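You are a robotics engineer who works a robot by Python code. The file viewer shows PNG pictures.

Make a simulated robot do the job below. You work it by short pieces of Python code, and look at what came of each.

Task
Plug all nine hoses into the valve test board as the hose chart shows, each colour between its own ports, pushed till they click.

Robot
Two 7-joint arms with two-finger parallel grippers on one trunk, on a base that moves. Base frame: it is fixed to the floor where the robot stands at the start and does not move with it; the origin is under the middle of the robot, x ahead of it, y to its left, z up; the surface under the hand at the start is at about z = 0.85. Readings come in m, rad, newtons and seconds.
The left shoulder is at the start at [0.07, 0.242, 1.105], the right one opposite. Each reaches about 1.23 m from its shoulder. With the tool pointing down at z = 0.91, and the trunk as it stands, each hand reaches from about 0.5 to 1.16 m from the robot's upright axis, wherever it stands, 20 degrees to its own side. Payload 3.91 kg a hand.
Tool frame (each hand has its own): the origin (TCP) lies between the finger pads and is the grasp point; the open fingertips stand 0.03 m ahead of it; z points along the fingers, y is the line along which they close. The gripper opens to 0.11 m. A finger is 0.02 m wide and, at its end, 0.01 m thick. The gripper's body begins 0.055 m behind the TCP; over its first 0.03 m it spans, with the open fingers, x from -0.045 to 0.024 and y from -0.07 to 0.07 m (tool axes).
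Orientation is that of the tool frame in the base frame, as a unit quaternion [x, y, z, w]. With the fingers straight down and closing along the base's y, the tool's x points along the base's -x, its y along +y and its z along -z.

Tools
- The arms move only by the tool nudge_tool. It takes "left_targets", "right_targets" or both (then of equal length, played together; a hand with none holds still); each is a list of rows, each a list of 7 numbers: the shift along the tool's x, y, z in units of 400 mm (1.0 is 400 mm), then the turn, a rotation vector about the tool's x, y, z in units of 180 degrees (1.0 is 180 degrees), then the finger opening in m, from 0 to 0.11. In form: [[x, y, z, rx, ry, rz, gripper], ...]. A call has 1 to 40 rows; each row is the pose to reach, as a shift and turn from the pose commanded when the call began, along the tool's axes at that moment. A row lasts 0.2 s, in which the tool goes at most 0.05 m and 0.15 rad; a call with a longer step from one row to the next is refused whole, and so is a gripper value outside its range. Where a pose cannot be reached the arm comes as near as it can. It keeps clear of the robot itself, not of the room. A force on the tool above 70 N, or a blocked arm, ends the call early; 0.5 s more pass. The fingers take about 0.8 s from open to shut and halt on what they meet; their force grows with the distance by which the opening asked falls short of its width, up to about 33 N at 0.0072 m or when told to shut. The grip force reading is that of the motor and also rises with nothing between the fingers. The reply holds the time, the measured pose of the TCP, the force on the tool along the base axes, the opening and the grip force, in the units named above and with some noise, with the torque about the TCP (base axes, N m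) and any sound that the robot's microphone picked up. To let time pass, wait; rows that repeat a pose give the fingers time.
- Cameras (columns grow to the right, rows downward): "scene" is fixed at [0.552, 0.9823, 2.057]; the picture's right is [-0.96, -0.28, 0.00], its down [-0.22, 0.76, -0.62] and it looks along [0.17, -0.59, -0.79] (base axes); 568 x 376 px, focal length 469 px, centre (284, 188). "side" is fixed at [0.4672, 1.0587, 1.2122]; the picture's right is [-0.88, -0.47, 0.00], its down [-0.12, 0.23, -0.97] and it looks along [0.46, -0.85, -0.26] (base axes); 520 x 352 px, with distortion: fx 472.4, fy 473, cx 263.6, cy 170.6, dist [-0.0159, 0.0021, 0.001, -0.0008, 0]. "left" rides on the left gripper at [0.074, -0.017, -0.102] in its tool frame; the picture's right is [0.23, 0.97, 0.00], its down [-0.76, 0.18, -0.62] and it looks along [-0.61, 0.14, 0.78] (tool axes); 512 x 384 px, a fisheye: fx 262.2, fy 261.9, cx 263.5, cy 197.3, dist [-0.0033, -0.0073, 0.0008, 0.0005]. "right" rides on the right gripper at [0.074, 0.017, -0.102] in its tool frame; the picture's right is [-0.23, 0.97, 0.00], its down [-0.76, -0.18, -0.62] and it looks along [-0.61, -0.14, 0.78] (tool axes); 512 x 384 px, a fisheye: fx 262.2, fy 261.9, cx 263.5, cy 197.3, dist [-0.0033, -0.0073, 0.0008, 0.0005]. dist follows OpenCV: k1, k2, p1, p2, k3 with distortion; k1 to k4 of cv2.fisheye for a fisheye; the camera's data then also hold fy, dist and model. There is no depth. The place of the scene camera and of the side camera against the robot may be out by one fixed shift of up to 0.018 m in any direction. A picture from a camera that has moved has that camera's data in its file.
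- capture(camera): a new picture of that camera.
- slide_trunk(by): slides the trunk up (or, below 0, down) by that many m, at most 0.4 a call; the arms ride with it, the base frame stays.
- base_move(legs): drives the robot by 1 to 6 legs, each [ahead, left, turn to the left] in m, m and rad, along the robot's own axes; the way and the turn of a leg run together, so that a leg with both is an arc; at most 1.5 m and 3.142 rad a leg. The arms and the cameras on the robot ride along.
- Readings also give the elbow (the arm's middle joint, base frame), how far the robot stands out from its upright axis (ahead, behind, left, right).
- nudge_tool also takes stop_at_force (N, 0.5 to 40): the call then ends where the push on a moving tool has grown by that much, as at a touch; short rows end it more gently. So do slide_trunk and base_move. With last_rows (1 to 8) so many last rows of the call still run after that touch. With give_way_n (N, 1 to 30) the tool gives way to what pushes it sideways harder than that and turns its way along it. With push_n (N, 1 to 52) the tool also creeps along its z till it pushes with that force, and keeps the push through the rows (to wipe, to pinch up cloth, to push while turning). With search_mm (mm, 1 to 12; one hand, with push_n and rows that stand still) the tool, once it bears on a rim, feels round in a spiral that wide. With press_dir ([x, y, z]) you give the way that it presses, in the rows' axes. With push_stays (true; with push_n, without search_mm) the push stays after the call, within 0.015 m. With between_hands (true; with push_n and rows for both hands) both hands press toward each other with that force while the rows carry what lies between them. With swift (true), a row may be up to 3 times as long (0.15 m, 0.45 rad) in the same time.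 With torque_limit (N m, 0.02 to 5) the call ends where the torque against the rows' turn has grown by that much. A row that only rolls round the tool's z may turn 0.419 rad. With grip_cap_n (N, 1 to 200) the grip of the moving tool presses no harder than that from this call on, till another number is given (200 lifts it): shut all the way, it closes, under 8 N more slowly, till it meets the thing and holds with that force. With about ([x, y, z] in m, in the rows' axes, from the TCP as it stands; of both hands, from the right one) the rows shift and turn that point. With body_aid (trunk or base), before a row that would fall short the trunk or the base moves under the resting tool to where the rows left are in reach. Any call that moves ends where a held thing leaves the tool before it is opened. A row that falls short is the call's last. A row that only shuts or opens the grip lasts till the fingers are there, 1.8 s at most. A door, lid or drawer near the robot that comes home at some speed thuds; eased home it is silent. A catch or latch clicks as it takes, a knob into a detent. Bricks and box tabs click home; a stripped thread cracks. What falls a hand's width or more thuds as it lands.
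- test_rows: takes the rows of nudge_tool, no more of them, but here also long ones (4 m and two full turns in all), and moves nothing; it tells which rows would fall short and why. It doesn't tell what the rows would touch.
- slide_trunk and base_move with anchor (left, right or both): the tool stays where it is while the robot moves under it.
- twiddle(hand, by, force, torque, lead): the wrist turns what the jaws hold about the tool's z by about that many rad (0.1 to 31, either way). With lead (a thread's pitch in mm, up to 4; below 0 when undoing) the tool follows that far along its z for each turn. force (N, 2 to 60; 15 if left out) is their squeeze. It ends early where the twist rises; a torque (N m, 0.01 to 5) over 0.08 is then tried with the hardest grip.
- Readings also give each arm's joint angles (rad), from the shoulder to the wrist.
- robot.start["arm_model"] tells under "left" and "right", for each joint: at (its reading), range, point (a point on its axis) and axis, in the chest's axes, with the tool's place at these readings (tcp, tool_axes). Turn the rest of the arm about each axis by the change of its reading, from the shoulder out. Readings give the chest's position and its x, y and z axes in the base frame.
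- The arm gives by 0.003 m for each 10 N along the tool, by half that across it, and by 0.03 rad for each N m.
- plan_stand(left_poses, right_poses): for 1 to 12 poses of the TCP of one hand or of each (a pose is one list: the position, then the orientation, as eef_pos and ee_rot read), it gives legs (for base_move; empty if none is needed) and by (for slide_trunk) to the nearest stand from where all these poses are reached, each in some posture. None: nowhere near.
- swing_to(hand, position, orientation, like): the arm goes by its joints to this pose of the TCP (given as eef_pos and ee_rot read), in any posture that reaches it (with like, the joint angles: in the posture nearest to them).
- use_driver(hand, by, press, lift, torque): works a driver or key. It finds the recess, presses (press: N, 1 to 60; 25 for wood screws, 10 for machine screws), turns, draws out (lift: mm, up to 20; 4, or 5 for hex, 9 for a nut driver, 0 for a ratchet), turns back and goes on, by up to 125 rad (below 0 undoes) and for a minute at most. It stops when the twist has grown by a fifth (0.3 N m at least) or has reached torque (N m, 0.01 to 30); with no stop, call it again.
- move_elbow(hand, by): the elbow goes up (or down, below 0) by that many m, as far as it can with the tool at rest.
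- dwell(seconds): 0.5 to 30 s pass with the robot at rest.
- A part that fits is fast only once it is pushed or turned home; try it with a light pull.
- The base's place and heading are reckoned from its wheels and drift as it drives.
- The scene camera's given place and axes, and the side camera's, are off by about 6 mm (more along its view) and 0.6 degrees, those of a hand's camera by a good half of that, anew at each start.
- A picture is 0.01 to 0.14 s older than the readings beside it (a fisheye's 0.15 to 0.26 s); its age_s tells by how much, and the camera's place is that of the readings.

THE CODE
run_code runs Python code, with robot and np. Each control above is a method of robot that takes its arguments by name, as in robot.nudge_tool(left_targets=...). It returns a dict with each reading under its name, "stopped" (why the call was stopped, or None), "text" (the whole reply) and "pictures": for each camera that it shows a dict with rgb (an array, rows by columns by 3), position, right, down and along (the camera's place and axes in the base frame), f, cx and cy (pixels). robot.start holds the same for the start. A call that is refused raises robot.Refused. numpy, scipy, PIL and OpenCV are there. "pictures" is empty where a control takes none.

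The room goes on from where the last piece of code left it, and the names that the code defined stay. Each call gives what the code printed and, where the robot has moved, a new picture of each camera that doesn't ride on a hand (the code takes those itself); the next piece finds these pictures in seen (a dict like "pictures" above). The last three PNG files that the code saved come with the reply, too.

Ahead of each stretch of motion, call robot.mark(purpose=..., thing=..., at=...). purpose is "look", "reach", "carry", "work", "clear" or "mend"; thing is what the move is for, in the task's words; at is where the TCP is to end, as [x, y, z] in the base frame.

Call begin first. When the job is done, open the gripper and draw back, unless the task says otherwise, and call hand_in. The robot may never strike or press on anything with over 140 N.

Request:
begin()

```text
The code runs in /workdir/runs/start0.
t: 0.0
left_eef_pos: [0.6004, 0.2241, 1.1343]
left_ee_rot: [0.0, 1.0, 0.0, -0.001]
left_ft_force: [0.3, -1.0, 0.5]
left_moment: [-0.03, -0.01, -0.01]
left_gripper_width: 0.1098
left_gripper_force: 0.0
left_joint angles: [1.524, 0.897, -1.023, 2.14, -1.312, 2.011, -1.85]
left_elbow: [0.4331, 0.6433, 1.1062]
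right_eef_pos: [0.6879, -0.2742, 1.1494]
right_ee_rot: [0.0, 1.0, 0.0, -0.001]
right_ft_force: [-0.1, -0.9, -0.6]
right_moment: [0.02, -0.03, 0.02]
right_gripper_width: 0.1102
right_gripper_force: 0.1
right_joint angles: [1.581, 0.909, -1.098, 1.934, -1.389, 2.012, -2.075]
right_elbow: [0.4287, -0.6488, 1.1265]
trunk travel left (down, up): [-0.55, 0.39]
robot x, y, heading: [-0.0005, 0.0015, -0.0]
stands out: [0.751, 0.27, 0.737, 0.744]
chest position: [0.0103, 0.0001, 1.104]
chest axes: [[1.0, 0.0, -0.009], [0.0, 1.0, 0.0002], [0.009, -0.0002, 1.0]]
at 0 s; pictures: scene, side
```

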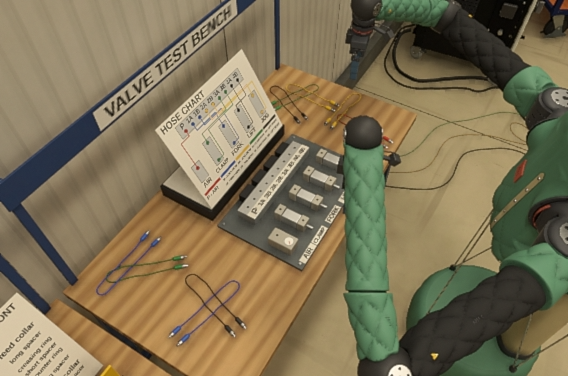

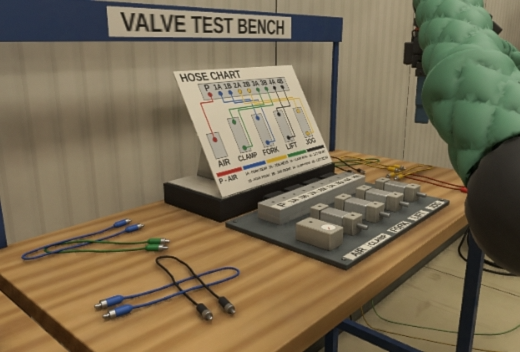

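```python
from PIL import Image
import cv2, json
print(robot.start.keys())
print(robot.start['arm_model'])
def save(p,name,scale=2,crop=None):
    im=Image.fromarray(p['rgb'] if isinstance(p,dict) else p)
    if crop: im=im.crop(crop)
    im=im.resize((int(im.width*scale),int(im.height*scale)),Image.LANCZOS)
    im.save(name)
L=robot.capture(camera='left'); R=robot.capture(camera='right')
print(L.keys()); print({k:v for k,v in L['pictures']['left'].items() if k!='rgb'})
save(L['pictures']['left'],'l.png'); save(R['pictures']['right'],'r.png')
save(robot.start['pictures']['side'],'s.png',5,(160,50,350,210))
for c in ['scene','side']: print({k:v for k,v in robot.start['pictures'][c].items() if k!='rgb'})
```

```text
dict_keys(['stopped', 'text', 't', 'left_eef_pos', 'left_ee_rot', 'left_ft_force', 'left_moment', 'left_gripper_width', 'left_gripper_force', 'left_joint angles', 'left_elbow', 'right_eef_pos', 'right_ee_rot', 'right_ft_force', 'right_moment', 'right_gripper_width', 'right_gripper_force', 'right_joint angles', 'right_elbow', 'trunk travel left (down, up)', 'robot x, y, heading', 'stands out', 'chest position', 'chest axes', 'pictures', 'arm_model'])
{'left': {'at': [1.5228, 0.89692, -1.02259, 2.14012, -1.31266, 2.01062, -1.84953], 'range': [[-1.15192, 2.96706], [-0.40143, 2.56563], [-2.56563, 2.56563], [0.03491, 2.51327], [-2.86234, 2.86234], [-2.00713, 2.00713], [-3.00197, 3.00197]], 'point': [[0.06, 0.1561, 0.0013], [0.06, 0.2427, 0.0012], [0.1612, 0.3695, -0.0027], [0.4227, 0.6455, 0.0064], [0.4947, 0.5203, 0.0842], [0.5769, 0.2251, 0.2302], [0.5778, 0.2251, 0.1752]], 'axis': [[0.0, -1.0, 0.0002], [0.0389, 0.0002, 0.9992], [-0.6236, -0.7814, 0.0244], [0.3737, -0.3254, -0.8686], [-0.2422, 0.8697, -0.43], [0.9611, 0.2758, 0.0164], [-0.017, 0.0, 0.9999]], 'slides':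 [False, False, False, False, False, False, False], 'tcp': [0.5801, 0.2251, 0.0402], 'tool_axes': [[-0.9999, -0.0007, -0.017], [-0.0007, 1.0, -0.0001], [0.017, 0.0, -0.9999]]}, 'right': {'at': [1.58144, 0.90897, -1.09834, 1.93417, -1.38893, 2.01184, -2.0752], 'range': [[-1.15192, 2.96706], [-0.40143, 2.56563], [-2.56563, 2.56563], [0.03491, 2.51327], [-2.86234, 2.86234], [-2.00713, 2.00713], [-3.00197, 3.00197]], 'point': [[0.06, -0.1557, 0.0013], [0.06, -0.2423, 0.0013], [0.1597, -0.3703, 0.0033], [0.4181, -0.6486, 0.0254], [0.5172, -0.5422, 0.1013], [0.663, -0.2734, 0.2485], [0.6639, -0.2734, 0.1935]], 'axis': [[0.0, -1.0, 0.0002], [0.0197, -0.0002, -0.9998], [0.6145, -0.7888, 0.0122], [-0.3765, -0.2796, 0.8832], [0.4296, 0.792, 0.4338], [-0.8753, 0.4833, -0.0154], [0.0172, -0.0007, -0.9999]], 'slides': [False, False, False, False, False, False, False], 'tcp': [0.6663, -0.2735, 0.0586], 'tool_axes': [[-0.9999, -0.0001, -0.0172], [-0.0001, 1.0, -0.0007], [0.0172, -0.0007, -0.9999]]}}
dict_keys(['stopped', 'text', 'taken', 'pictures'])
{'position': array([0.5275, 0.2059, 1.2346]), 'right': array([-2.291e-01,  9.734e-01, -4.000e-04]), 'down': array([0.7619, 0.1796, 0.6223]), 'along': array([ 0.6058,  0.1423, -0.7827]), 'f': 262.2, 'cx': 263.5, 'cy': 197.3, 'fy': 261.9, 'dist': array([-0.0033, -0.0073,  0.0008,  0.0005]), 'model': 'fisheye', 'age_s': 0.174}
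{'position': array([0.552 , 0.9823, 2.057 ]), 'right': array([-0.9613, -0.2756,  0.    ]), 'down': array([-0.217 ,  0.7571, -0.6163]), 'along': array([ 0.1698, -0.5924, -0.7876]), 'f': 468.8, 'cx': 284.0, 'cy': 188.0, 'age_s': 0.072}
{'position': array([0.4672, 1.0587, 1.2122]), 'right': array([-0.882 , -0.4713,  0.    ]), 'down': array([-0.1231,  0.2303, -0.9653]), 'along': array([ 0.455 , -0.8514, -0.2611]), 'f': 472.4, 'cx': 263.6, 'cy': 170.6, 'fy': 473.0, 'dist': array([-0.0159,  0.0021,  0.001 , -0.0008,  0.    ]), 'model': 'radial', 'age_s': 0.074}
at 0 s; pictures: l.png, r.png, s.png
```

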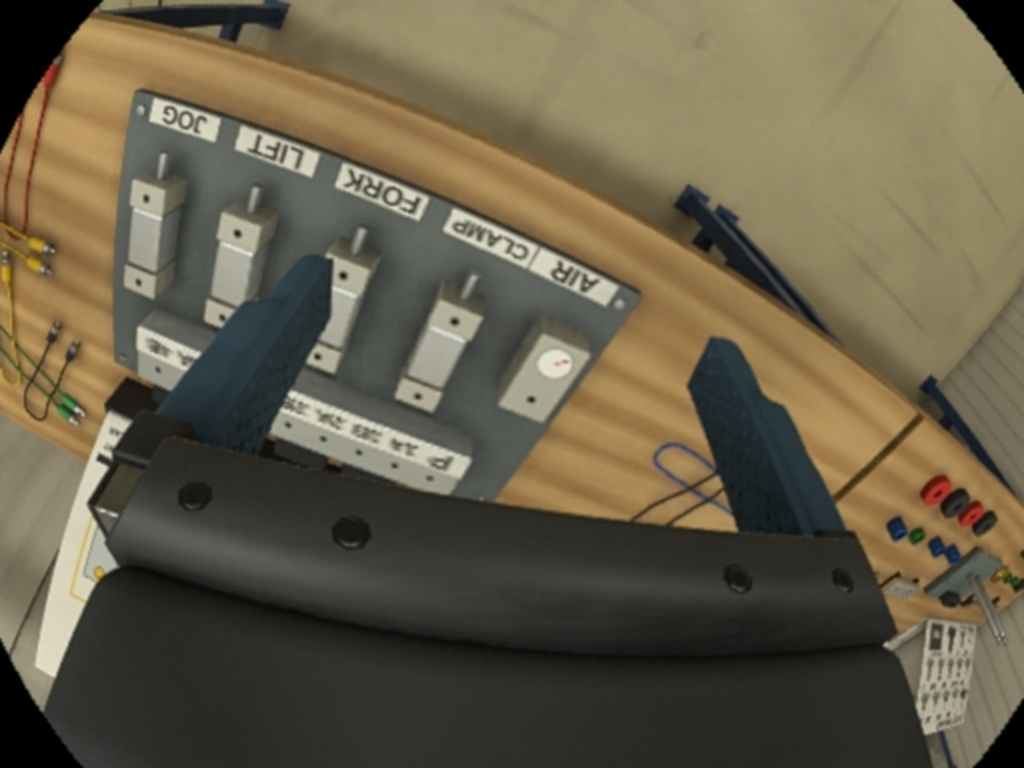

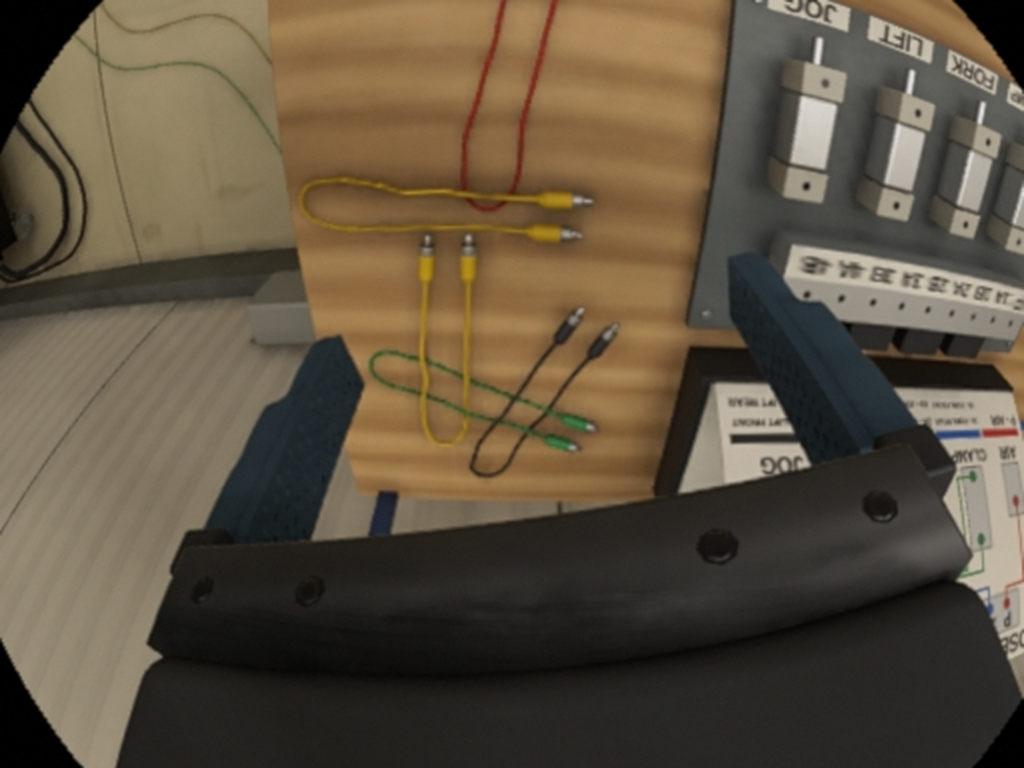

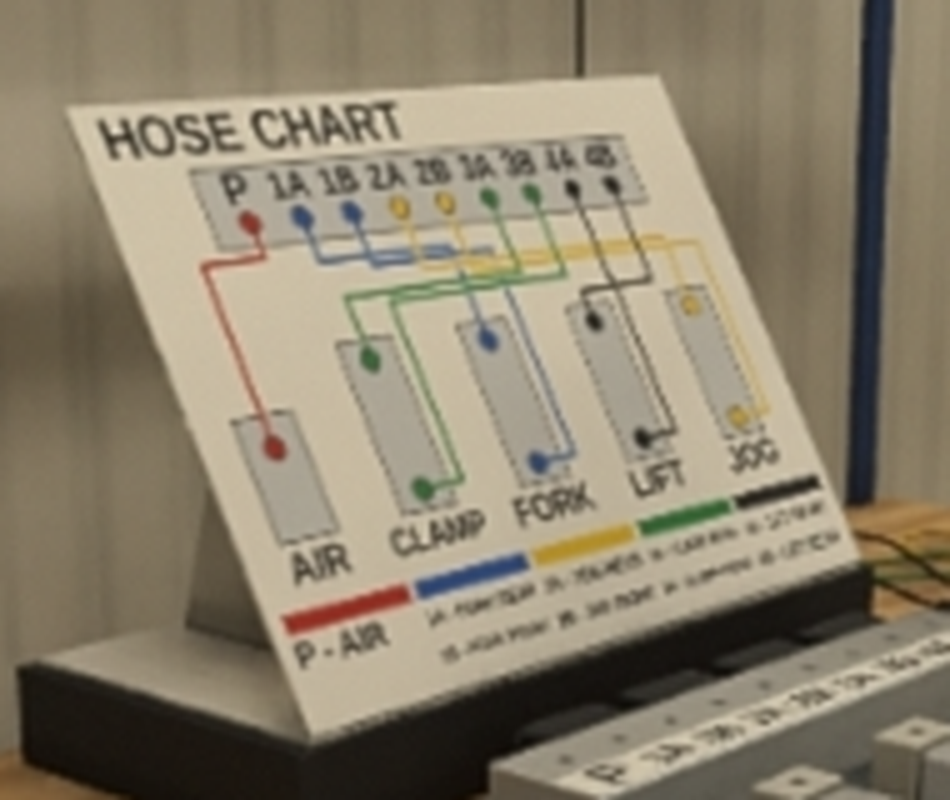

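```python
from scipy.spatial.transform import Rotation as Rot
def cap(cam,n=1):
    ps=[robot.capture(camera=cam)['pictures'][cam] for _ in range(n)]
    p=dict(ps[-1]); 
    if n>1: p['rgb']=np.clip(np.mean([q['rgb'].astype(float) for q in ps],0)+.5,0,255).astype(np.uint8)
    return p
def Rcam(p):
    M=np.array([p['right'],p['down'],p['along']]).T
    u,s,vt=np.linalg.svd(M); return u@vt
def ray(p,u,v):
    f=p['f'];fy=p.get('fy',f); K=np.array([[f,0,p['cx']],[0,fy,p['cy']],[0,0,1.]])
    m=p.get('model')
    if m=='fisheye':
        xd=(u-p['cx'])/f; yd=(v-p['cy'])/fy; td=np.hypot(xd,yd); k=p['dist']; t=td
        for _ in range(10): t=td/(1+k[0]*t**2+k[1]*t**4+k[2]*t**6+k[3]*t**8)
        d=np.array([np.sin(t)*xd/max(td,1e-9),np.sin(t)*yd/max(td,1e-9),np.cos(t)])
    elif m=='radial':
        q=cv2.undistortPoints(np.array([[[u,v]]],float),K,np.array(p['dist']))[0,0]; d=np.array([q[0],q[1],1])
    else: d=np.array([(u-p['cx'])/f,(v-p['cy'])/fy,1])
    d=Rcam(p)@d; return d/np.linalg.norm(d)
def proj(p,X):
    X=np.asarray(X,float); c=(X-p['position'])@Rcam(p); f=p['f'];fy=p.get('fy',f); m=p.get('model')
    x,y,z=c[...,0],c[...,1],c[...,2]
    if m=='fisheye':
        r=np.hypot(x,y); t=np.arctan2(r,z); k=p['dist']; td=t*(1+k[0]*t**2+k[1]*t**4+k[2]*t**6+k[3]*t**8)
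        a=td*x/np.maximum(r,1e-12); b=td*y/np.maximum(r,1e-12)
    else:
        a=x/z;b=y/z
        if m=='radial':
            k=p['dist']; r2=a*a+b*b; g=1+k[0]*r2+k[1]*r2*r2
            a,b=a*g+2*k[2]*a*b+k[3]*(r2+2*a*a), b*g+k[2]*(r2+2*b*b)+2*k[3]*a*b
    return np.stack([f*a+p['cx'],fy*b+p['cy']],-1)
def onz(p,u,v,z):
    d=ray(p,u,v); return p['position']+d*(z-p['position'][2])/d[2]
def tri(obs):
    A=np.zeros((3,3));b=np.zeros(3)
    for p,u,v in obs:
        d=ray(p,u,v); M=np.eye(3)-np.outer(d,d); A+=M;b+=M@p['position']
    X=np.linalg.solve(A,b)
    return X,[np.round(proj(p,X)-[u,v],1) for p,u,v in obs]
def ortho(p,z,x0,x1,y0,y1,res=0.0005,grid=0.05,name=None):
    # picture: up=+x, left=+y
    xs=np.arange(x1,x0,-res); ys=np.arange(y1,y0,-res)
    X,Y=np.meshgrid(xs,ys,indexing='ij'); P=np.stack([X,Y,np.full_like(X,z)],-1)
    uv=proj(p,P).astype(np.float32)
    im=cv2.remap(p['rgb'],uv[...,0],uv[...,1],cv2.INTER_CUBIC)
    if grid:
        for x in np.arange(np.ceil(x0/grid)*grid,x1,grid):
            r=int(round((x1-x)/res)); cv2.line(im,(0,r),(12,r),(255,255,255),1); cv2.putText(im,'%.2f'%x,(14,r+4),0,0.4,(255,255,255),1)
            for y in np.arange(np.ceil(y0/grid)*grid,y1,grid):
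                c=int(round((y1-y)/res)); cv2.drawMarker(im,(c,r),(0,255,255),cv2.MARKER_CROSS,5,1)
        for y in np.arange(np.ceil(y0/grid)*grid,y1,grid):
            c=int(round((y1-y)/res)); cv2.line(im,(c,0),(c,12),(255,255,255),1); cv2.putText(im,'%.2f'%y,(c-16,24),0,0.4,(255,255,255),1)
    if name: Image.fromarray(im).save(name)
    return im
S0=cap('scene',8); D0=cap('side',8); L0=cap('left',8); R0=cap('right',8)
save(D0,'s.png',3); save(S0,'sc.png',4,(70,40,430,360)); save(R0,'r.png',5,(330,0,512,200))
```

```text
at 0 s; pictures: s.png, sc.png, r.png
```

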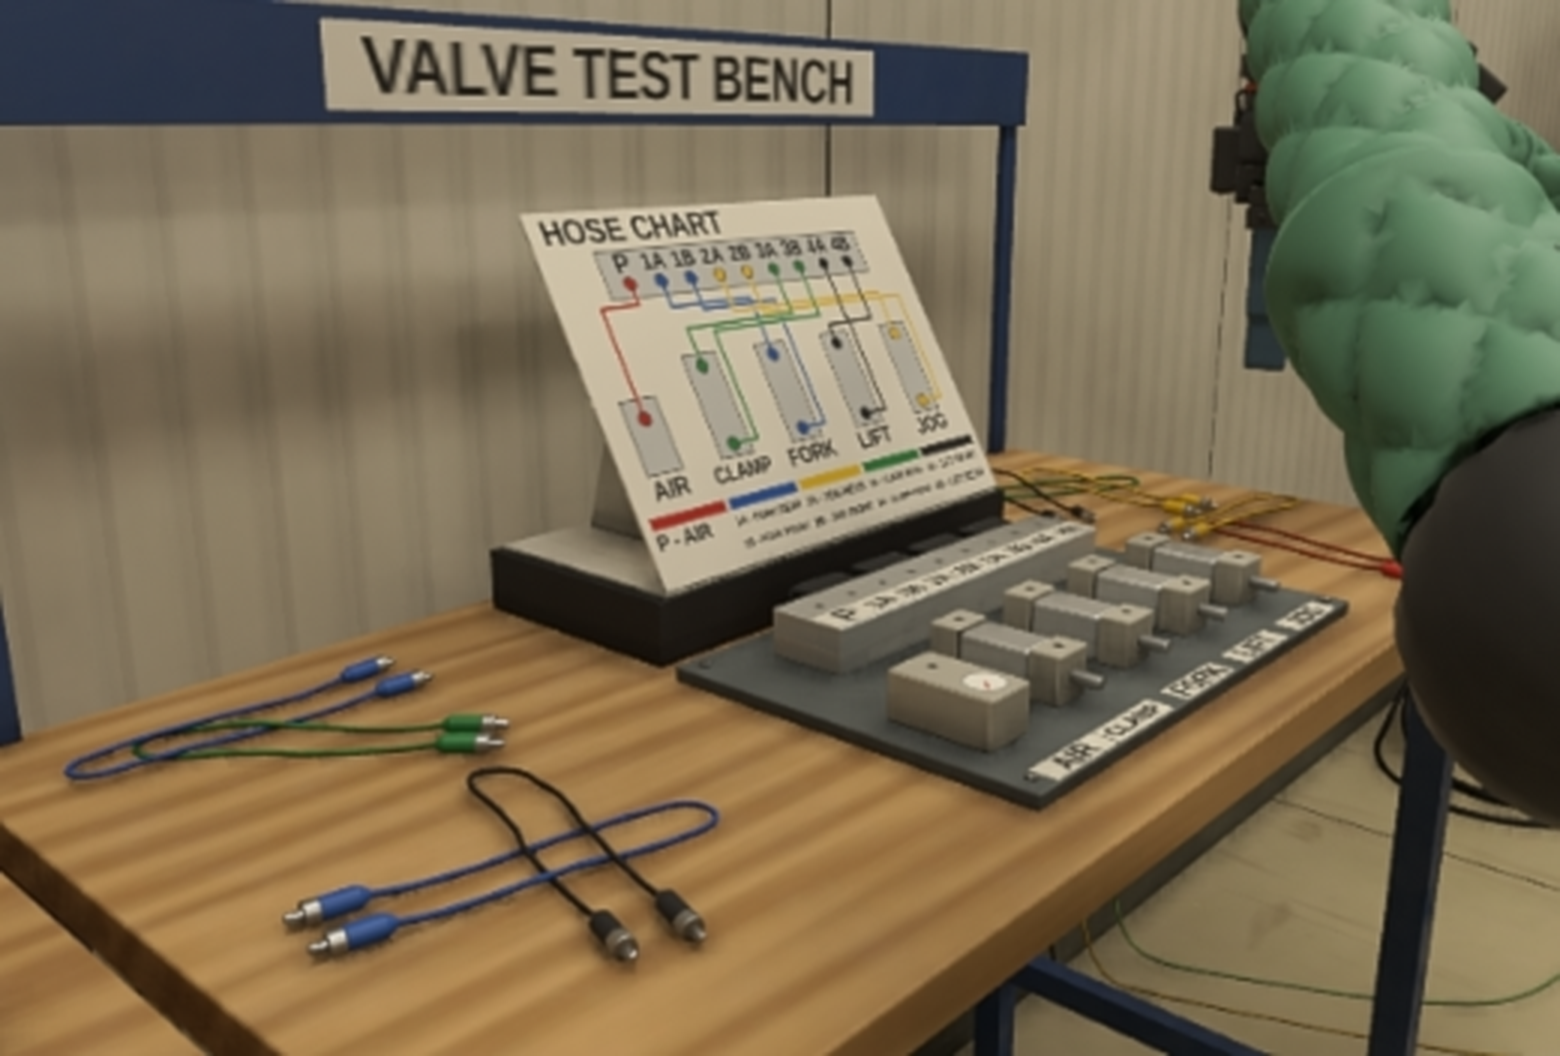

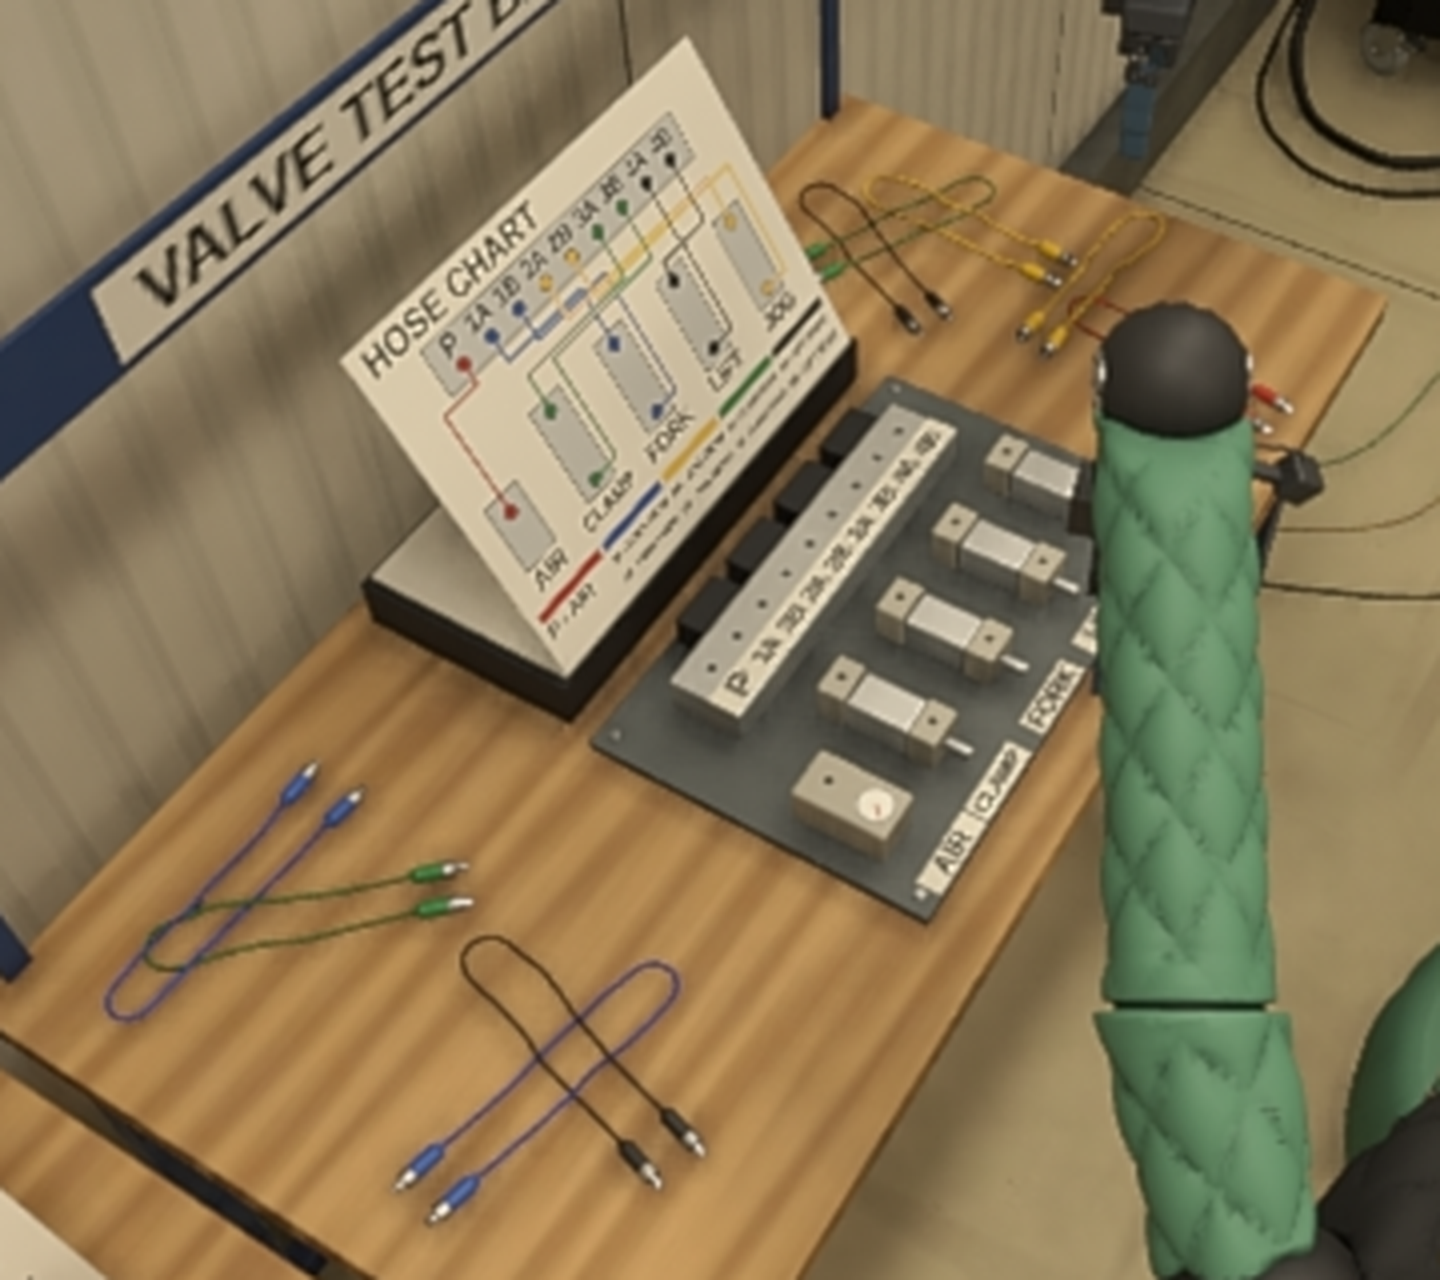

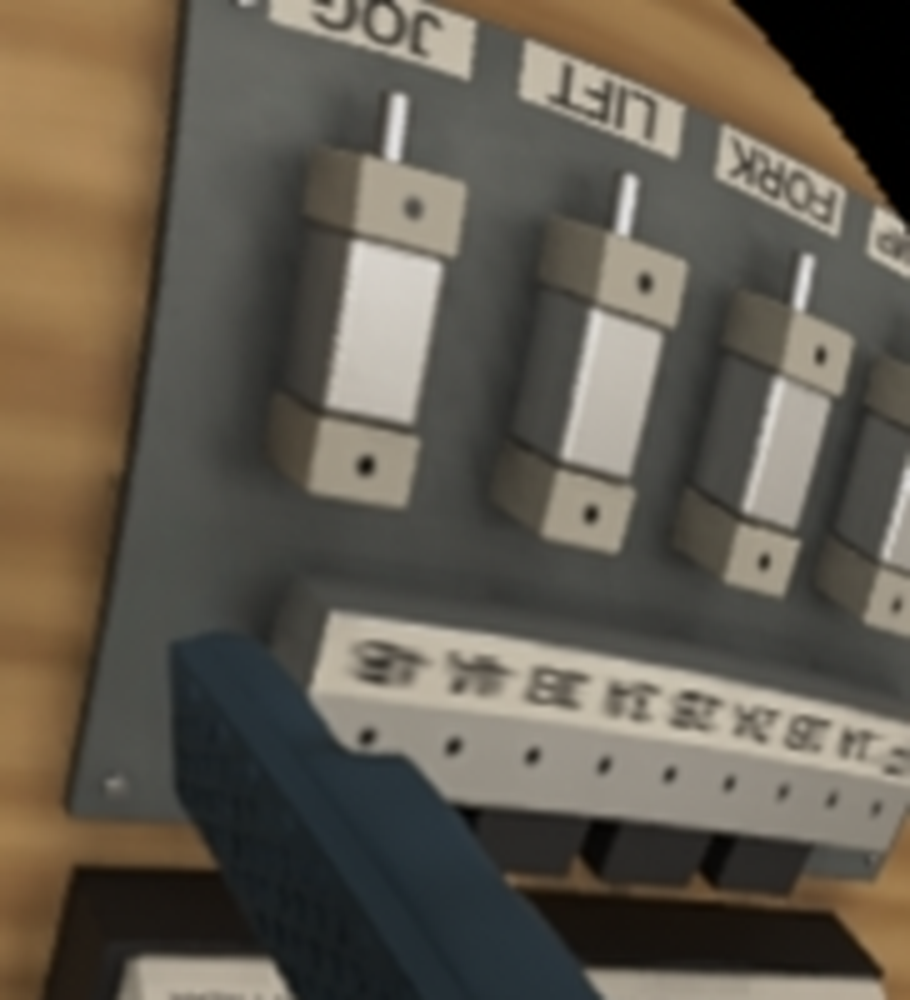

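```python
def dark(p,u,v,r=3):
    g=p['rgb'].astype(float).mean(2)
    for _ in range(3):
        ui,vi=int(round(u)),int(round(v))
        w=g[vi-r:vi+r+1,ui-r:ui+r+1]; bg=np.median(w); a=np.clip(bg-w,0,None); a=np.clip(a-0.25*a.max(),0,None)
        yy,xx=np.mgrid[vi-r:vi+r+1,ui-r:ui+r+1]; u,v=(a*xx).sum()/a.sum(),(a*yy).sum()/a.sum()
    return u,v
def pl(u,v,s=2,o=(0,0)): return ((u+.5)/s-.5+o[0],(v+.5)/s-.5+o[1])
Lp={'JOGf':(146,199),'JOGr':(139,283),'LIFTf':(238,233),'LIFTr':(225,317),'FORKf':(343,275),'FORKr':(319,356),'CLAMPf':(454,321),'CLAMPr':(418,396),'AIR':(531,399),'P':(430,478),'1A':(395,465),'1B':(359,452),'2A':(323,439),'2B':(288,425),'4B':(157,370)}
Rp={'JOGf':(413,207),'JOGr':(366,465),'LIFTf':(644,282),'LIFTr':(591,514),'FORKf':(820,355),'FORKr':(764,561),'CLAMPr':(896,604),'4B':(368,737),'4A':(454,746),'3B':(533,756),'3A':(604,765),'2B':(669,774),'2A':(729,783),'1B':(783,792),'1A':(831,800),'P':(876,808)}
Sp={'JOGr':(1007,452),'LIFTr':(956,521),'LIFTf':(1043,561),'FORKr':(900,597),'FORKf':(989,638),'CLAMPr':(842,677),'CLAMPf':(933,720),'AIR':(828,780),'P':(711,667),'1A':(737,636),'1B':(762,604),'2A':(786,574),'2B':(810,543),'3A':(833,514),'3B':(856,486),'4A':(877,458),'4B':(898,431)}
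Dp={'AIR':(932,666),'CLAMPr':(960,619),'CLAMPf':(1058,645),'FORKr':(1031,590),'FORKf':(1126,612),'P':(820,606)}
obs0={}
for k in set(Lp)|set(Rp):
    o={}
    if k in Lp: o['L']=(L0,)+dark(L0,*pl(*Lp[k]),r=2)
    if k in Rp: o['R']=(R0,)+dark(R0,*pl(*Rp[k],5,(330,0)),r=2)
    if k in Sp: o['S']=(S0,)+dark(S0,*pl(*Sp[k],4,(70,40)),r=2)
    obs0[k]=o
for k in sorted(obs0):
    o=obs0[k]
    s=k.ljust(7)
    if 'L' in o and 'R' in o:
        X,e=tri([o['L'],o['R']]); s+=f' LR {np.round(X,4)} {e}'
    X,e=tri(list(o.values())); s+=f' all {np.round(X,4)} {e}'
    print(s)
ortho(R0,0.85,0.45,1.05,-0.6,0.0,name='a.png',res=0.0006)
ortho(S0,0.85,0.45,1.15,-0.6,0.8,name='b.png',res=0.001)
ortho(L0,0.85,0.45,1.05,-0.5,0.7,name='c.png',res=0.001)
```

```text
1A      LR [0.8907 0.1648 0.9074] [array([-0. ,  0.4]), array([-0.1, -0.4])] all [0.8883 0.1692 0.9028] [array([ 2.8, -1.8]), array([ 0.1, -2.8]), array([-1.9, -3.1])]
1B      LR [0.8818 0.1306 0.9074] [array([-0. ,  0.4]), array([-0.1, -0.4])] all [0.8789 0.1346 0.9033] [array([ 2.6, -1.8]), array([ 0.3, -3. ]), array([-1.9, -3.1])]
2A      LR [0.8734 0.0963 0.9073] [array([-0. ,  0.4]), array([-0.1, -0.3])] all [0.8701 0.1001 0.9033] [array([ 2.5, -2. ]), array([ 0.4, -3.1]), array([-1.9, -3.1])]
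2B      LR [0.8652 0.062  0.9067] [array([-0. ,  0.3]), array([-0.1, -0.3])] all [0.8614 0.0657 0.9031] [array([ 2.4, -2.1]), array([ 0.6, -3.3]), array([-2., -3.])]
3A      all [0.8527 0.0334 0.8988] [array([ 0.4, -4.7]), array([-2. , -1.7])]
3B      all [ 0.8429 -0.0021  0.8994] [array([ 0.4, -5.1]), array([-2.1, -1.7])]
4A      all [ 0.8345 -0.0367  0.8988] [array([ 0.4, -5.1]), array([-2. , -1.7])]
4B      LR [ 0.8309 -0.0758  0.906 ] [array([-0.,  0.]), array([-0., -0.])] all [ 0.8258 -0.0722  0.9033] [array([ 1.6, -2.7]), array([ 1.3, -3.8]), array([-2.1, -2.9])]
AIR     all [0.7823 0.2748 0.8978] [array([ 3.7, -4. ]), array([-1.6, -2.6])]
CLAMPf  all [0.7229 0.2027 0.8976] [array([ 4.3, -4.6]), array([-1.7, -2.6])]
CLAMPr  LR [0.8027 0.1789 0.908 ] [array([-0. ,  0.5]), array([-0.2, -0.4])] all [0.8005 0.1841 0.9024] [array([ 3.7, -2.1]), array([-0.3, -2.8]), array([-2.1, -3.1])]
FORKf   LR [0.7049 0.1128 0.9081] [array([-0. ,  0.3]), array([-0.1, -0.2])] all [0.7016 0.1179 0.9019] [array([ 4.7, -3. ]), array([-0.4, -2.9]), array([-2.3, -3.1])]
FORKr   LR [0.7812 0.0935 0.9076] [array([-0. ,  0.3]), array([-0.1, -0.3])] all [0.7779 0.0979 0.9028] [array([ 3.5, -2.6]), array([ 0.1, -3.2]), array([-2.1, -3.1])]
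JOGf    LR [ 0.6619 -0.0589  0.9066] [array([-0. , -0.3]), array([0.1, 0.3])] all [ 0.6619 -0.0589  0.9066] [array([-0. , -0.3]), array([0.1, 0.3])]
JOGr    LR [ 0.7385 -0.0785  0.9062] [array([-0. , -0.1]), array([0. , 0.1])] all [ 0.7343 -0.0752  0.9028] [array([ 2.2, -3.1]), array([ 0.9, -3.4]), array([-2.1, -2.5])]
LIFTf   LR [0.6833 0.0272 0.9073] [array([-0., -0.]), array([0., 0.])] all [0.6793 0.0316 0.9019] [array([ 4.2, -3.6]), array([ 0. , -3.1]), array([-2.4, -2.9])]
LIFTr   LR [0.7604 0.008  0.9065] [array([-0. , -0.1]), array([0. , 0.1])] all [0.7561 0.0117 0.9029] [array([ 2.6, -3.1]), array([ 0.7, -3.2]), array([-2.3, -2.7])]
P       LR [0.8991 0.1988 0.9077] [array([-0. ,  0.6]), array([-0.2, -0.5])] all [0.897  0.2034 0.9028] [array([ 2.9, -1.6]), array([-0. , -2.8]), array([-1.9, -3.2])]
at 0 s; pictures: a.png, b.png, c.png
```

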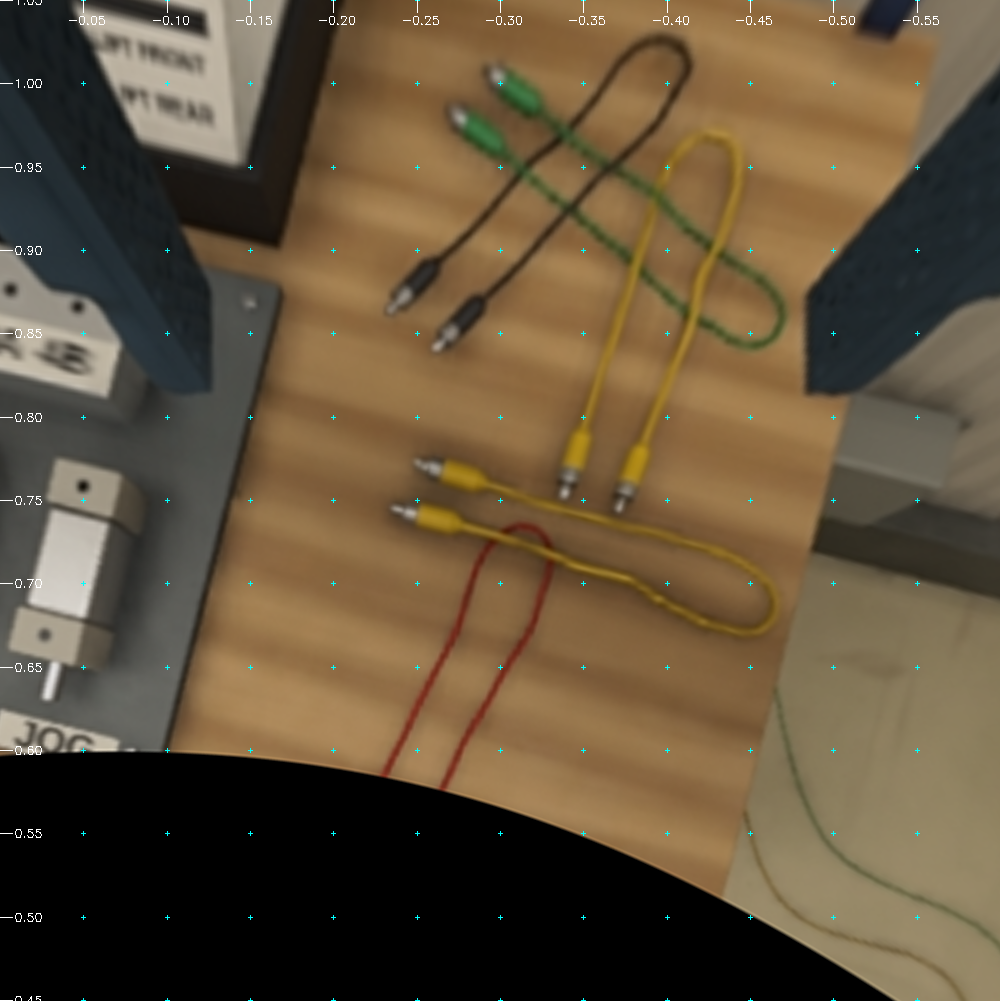

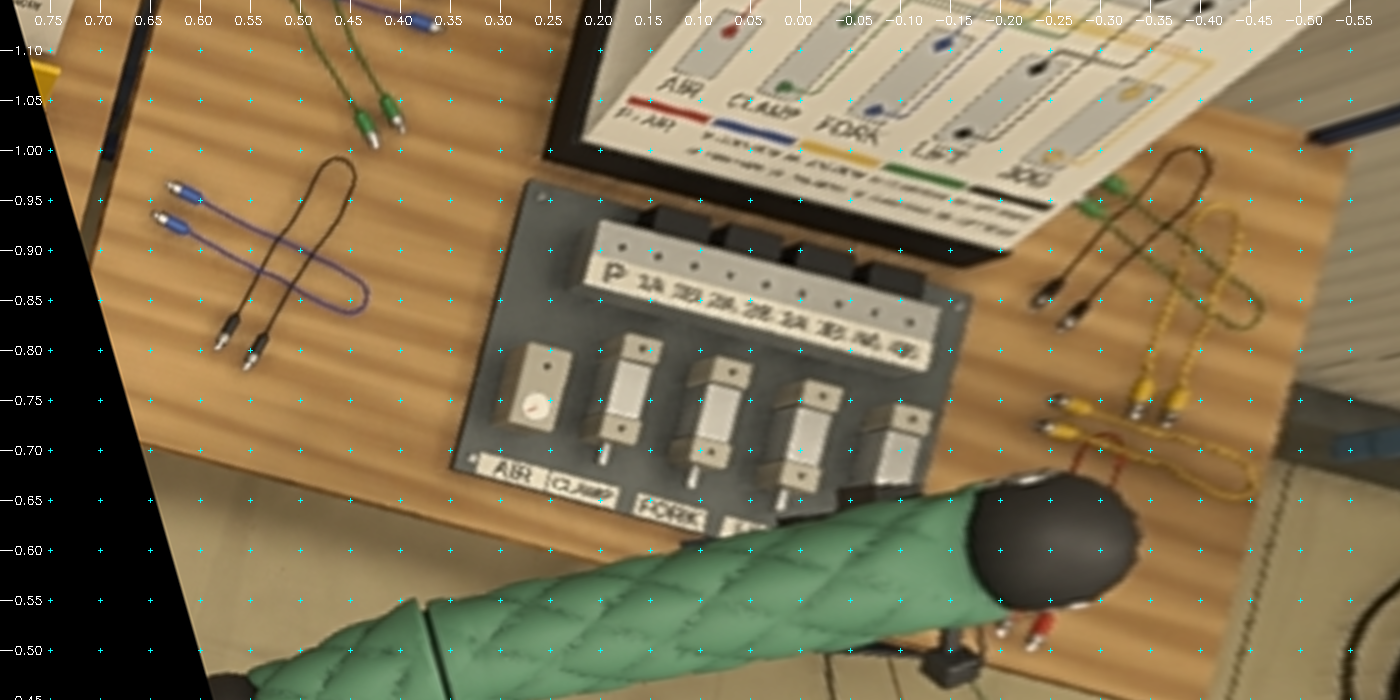

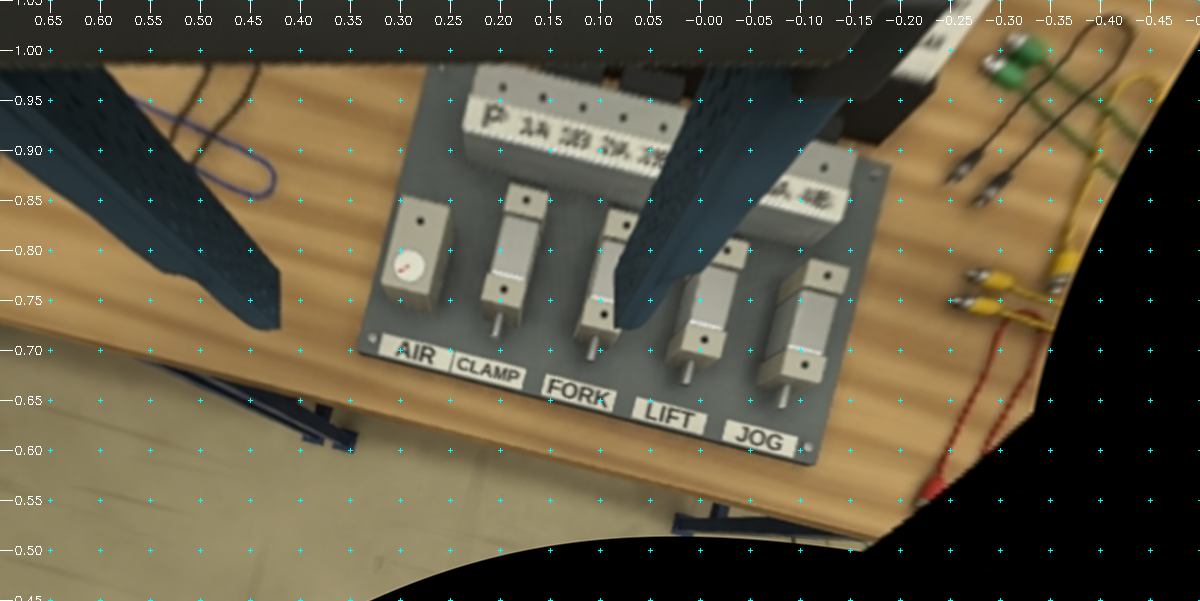

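```python
st=robot.start
def pose(r,h): return np.array(r[h+'_eef_pos']),Rot.from_quat(r[h+'_ee_rot']).as_matrix()
def plane_img(p,O,ex,ey,w,h,res,name=None,grid=None):
    a=np.arange(w[0],w[1],res); b=np.arange(h[0],h[1],res)
    A,B=np.meshgrid(a,b); P=O+A[...,None]*ex+B[...,None]*ey
    uv=proj(p,P).astype(np.float32); im=cv2.remap(p['rgb'],uv[...,0],uv[...,1],cv2.INTER_CUBIC)
    if grid:
        for x in np.arange(np.ceil(w[0]/grid)*grid,w[1],grid):
            for y in np.arange(np.ceil(h[0]/grid)*grid,h[1],grid):
                cv2.drawMarker(im,(int(round((x-w[0])/res)),int(round((y-h[0])/res))),(255,0,0) if abs(x)<1e-9 or abs(y)<1e-9 else (0,255,255),cv2.MARKER_CROSS,5,1)
    if name: Image.fromarray(im).save(name)
    return im
def bright(p,g=0.55):
    q=dict(p); q['rgb']=(255*(p['rgb']/255.)**g).astype(np.uint8); return q
ims=[]
for h,p in (('left',L0),('right',R0)):
    T,Rm=pose(st,h)
    for s in (1,-1):
        ims.append(plane_img(bright(p),T+s*0.055*Rm[:,1],Rm[:,0],Rm[:,2],(-0.035,0.035),(-0.06,0.045),0.0002,grid=0.01))
Image.fromarray(np.hstack(ims)).save('a.png')
save(bright(R0,0.8),'b.png',7,(195,85,325,250))
# chart, rectified from side camera
src=np.float32([pl(521,214,3),pl(877,196,3),pl(1001,488,3),pl(665,595,3)])
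H=cv2.getPerspectiveTransform(src,np.float32([[0,0],[1200,0],[1200,800],[0,800]]))
Image.fromarray(cv2.warpPerspective(D0['rgb'],H,(1200,800),flags=cv2.INTER_LANCZOS4)).save('c.png')
```

```text
at 0 s; pictures: a.png, b.png, c.png
```

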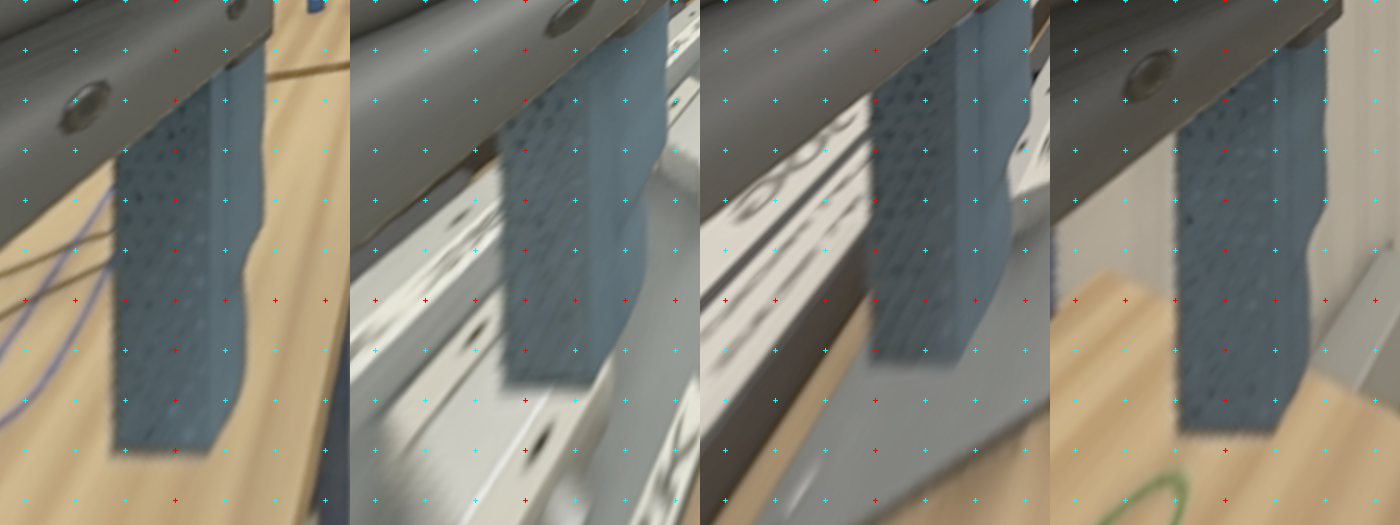

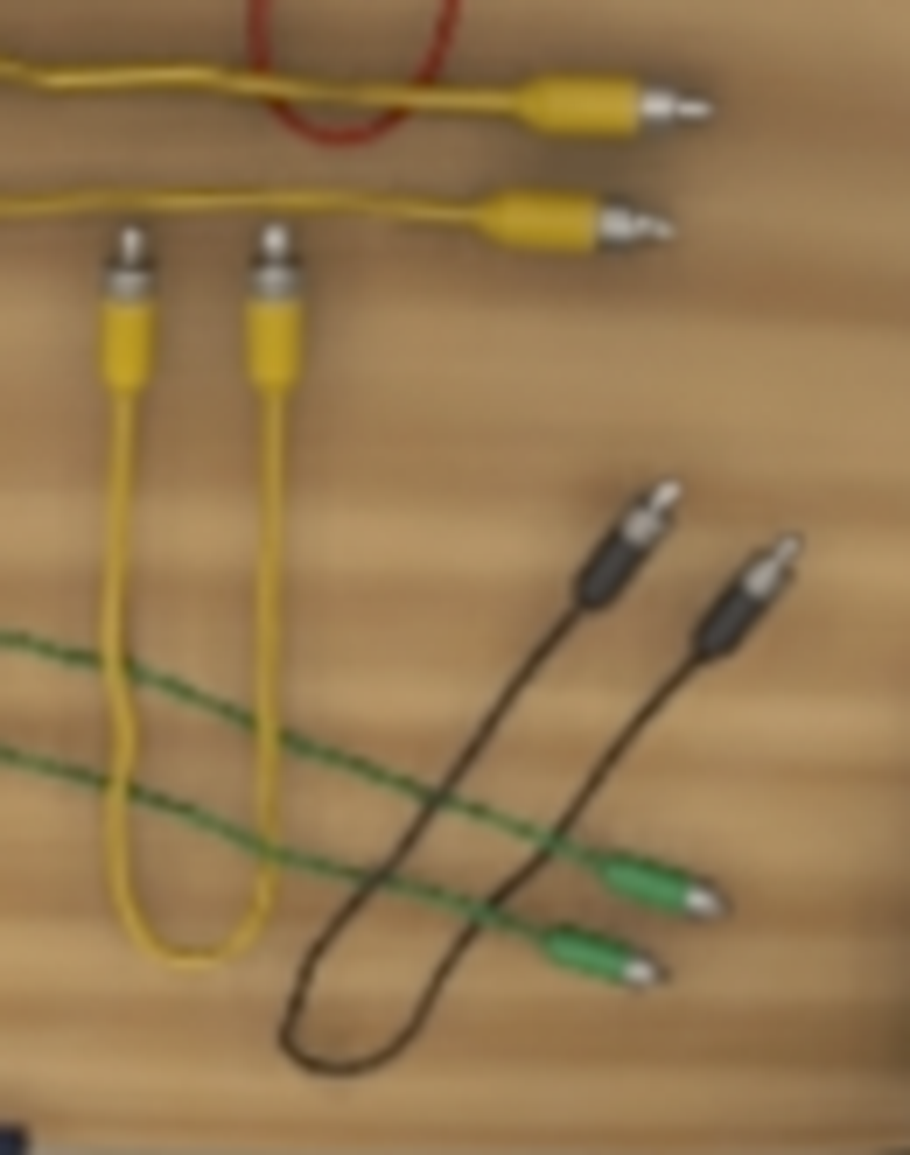

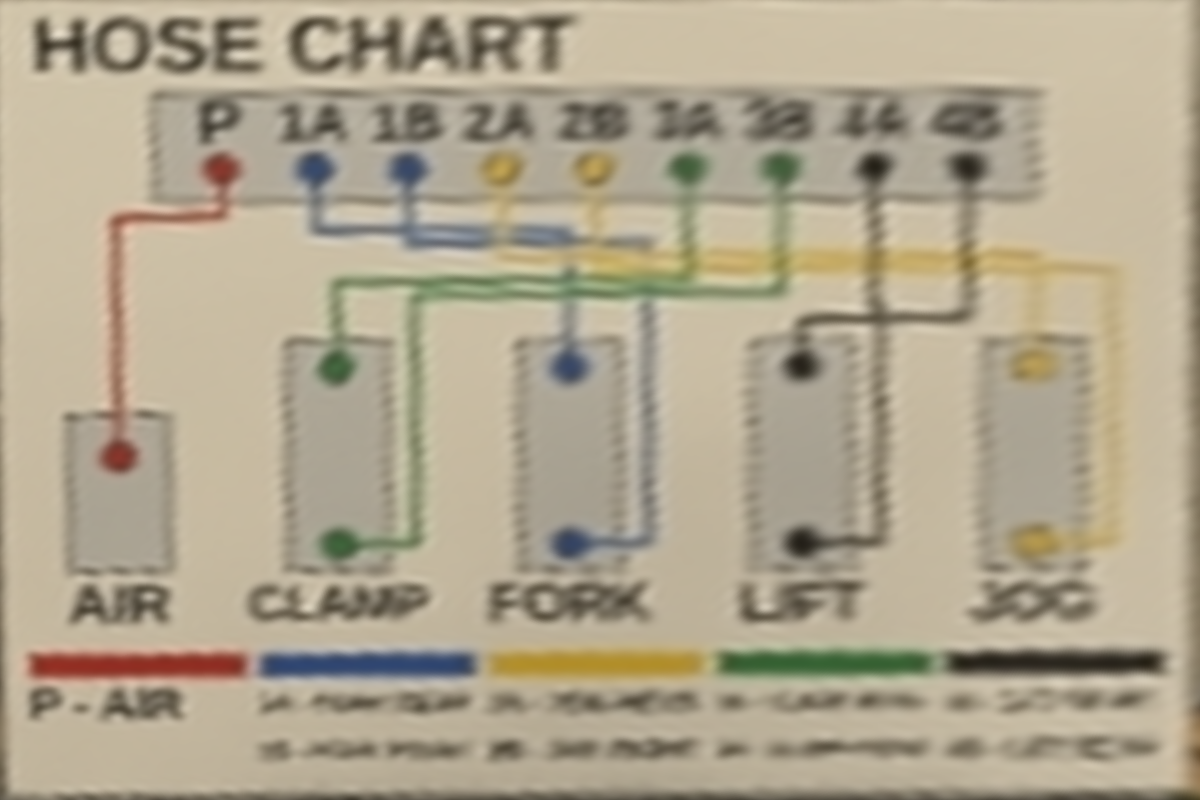

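```python
def zoom(p,c,r=20,s=10,marks=(),g=1.0,ticks=10):
    u0,v0=int(round(c[0]))-r,int(round(c[1]))-r
    M=np.float32([[1/s,0,u0+0.5/s-0.5],[0,1/s,v0+0.5/s-0.5]])
    im=cv2.warpAffine(p['rgb'],M,(2*r*s,2*r*s),flags=cv2.INTER_CUBIC|cv2.WARP_INVERSE_MAP)
    if g!=1: im=(255*(im/255.)**g).astype(np.uint8)
    f=lambda u,v:(int(round((u-u0+.5)*s-.5)),int(round((v-v0+.5)*s-.5)))
    for u in range(u0,u0+2*r):
        if u%ticks==0:
            x,_=f(u,0); cv2.line(im,(x,0),(x,8),(255,255,0),1); cv2.putText(im,str(u),(x-12,20),0,0.38,(255,255,0),1)
    for v in range(v0,v0+2*r):
        if v%ticks==0:
            _,y=f(0,v); cv2.line(im,(0,y),(8,y),(255,255,0),1); cv2.putText(im,str(v),(10,y+4),0,0.38,(255,255,0),1)
    for m in marks: cv2.drawMarker(im,f(m[0],m[1]),(255,0,255),cv2.MARKER_CROSS,9,1)
    return im
ims=[]
for h,p in (('left',L0),('right',R0)):
    T,Rm=pose(st,h)
    print(h,'cam in tool',Rm.T@(p['position']-T), np.round(Rm.T@Rcam(p),4))
    for s in (1,-1):
        pts=[proj(p,T+Rm@np.array([x,s*0.055,z])) for x,z in ((.01,.03),(-.01,.03),(.01,0),(-.01,0),(.01,-.03),(-.01,-.03))]
        print(np.round(pts[:2],1))
        ims.append(zoom(p,np.mean(pts[:4],0),r=35,s=8,marks=pts,g=0.55))
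Image.fromarray(np.vstack([np.hstack(ims[:2]),np.hstack(ims[2:])])).save('a.png')
```

```text
left cam in tool [ 0.07310045 -0.0182     -0.100154  ] [[ 2.291e-01 -7.606e-01 -6.074e-01]
 [ 9.734e-01  1.796e-01  1.423e-01]
 [ 8.000e-04 -6.238e-01  7.816e-01]]
[[357.7 164.1]
 [345.1 189.8]]
[[172.5 125.2]
 [170.8 155.7]]
right cam in tool [ 0.07400345  0.0179     -0.1016522 ] [[-2.270e-01 -7.615e-01 -6.071e-01]
 [ 9.739e-01 -1.778e-01 -1.412e-01]
 [-4.000e-04 -6.233e-01  7.820e-01]]
[[354.2 125.8]
 [355.8 156. ]]
[[170.8 163.9]
 [183.2 189.4]]
at 0 s; pictures: a.png
```

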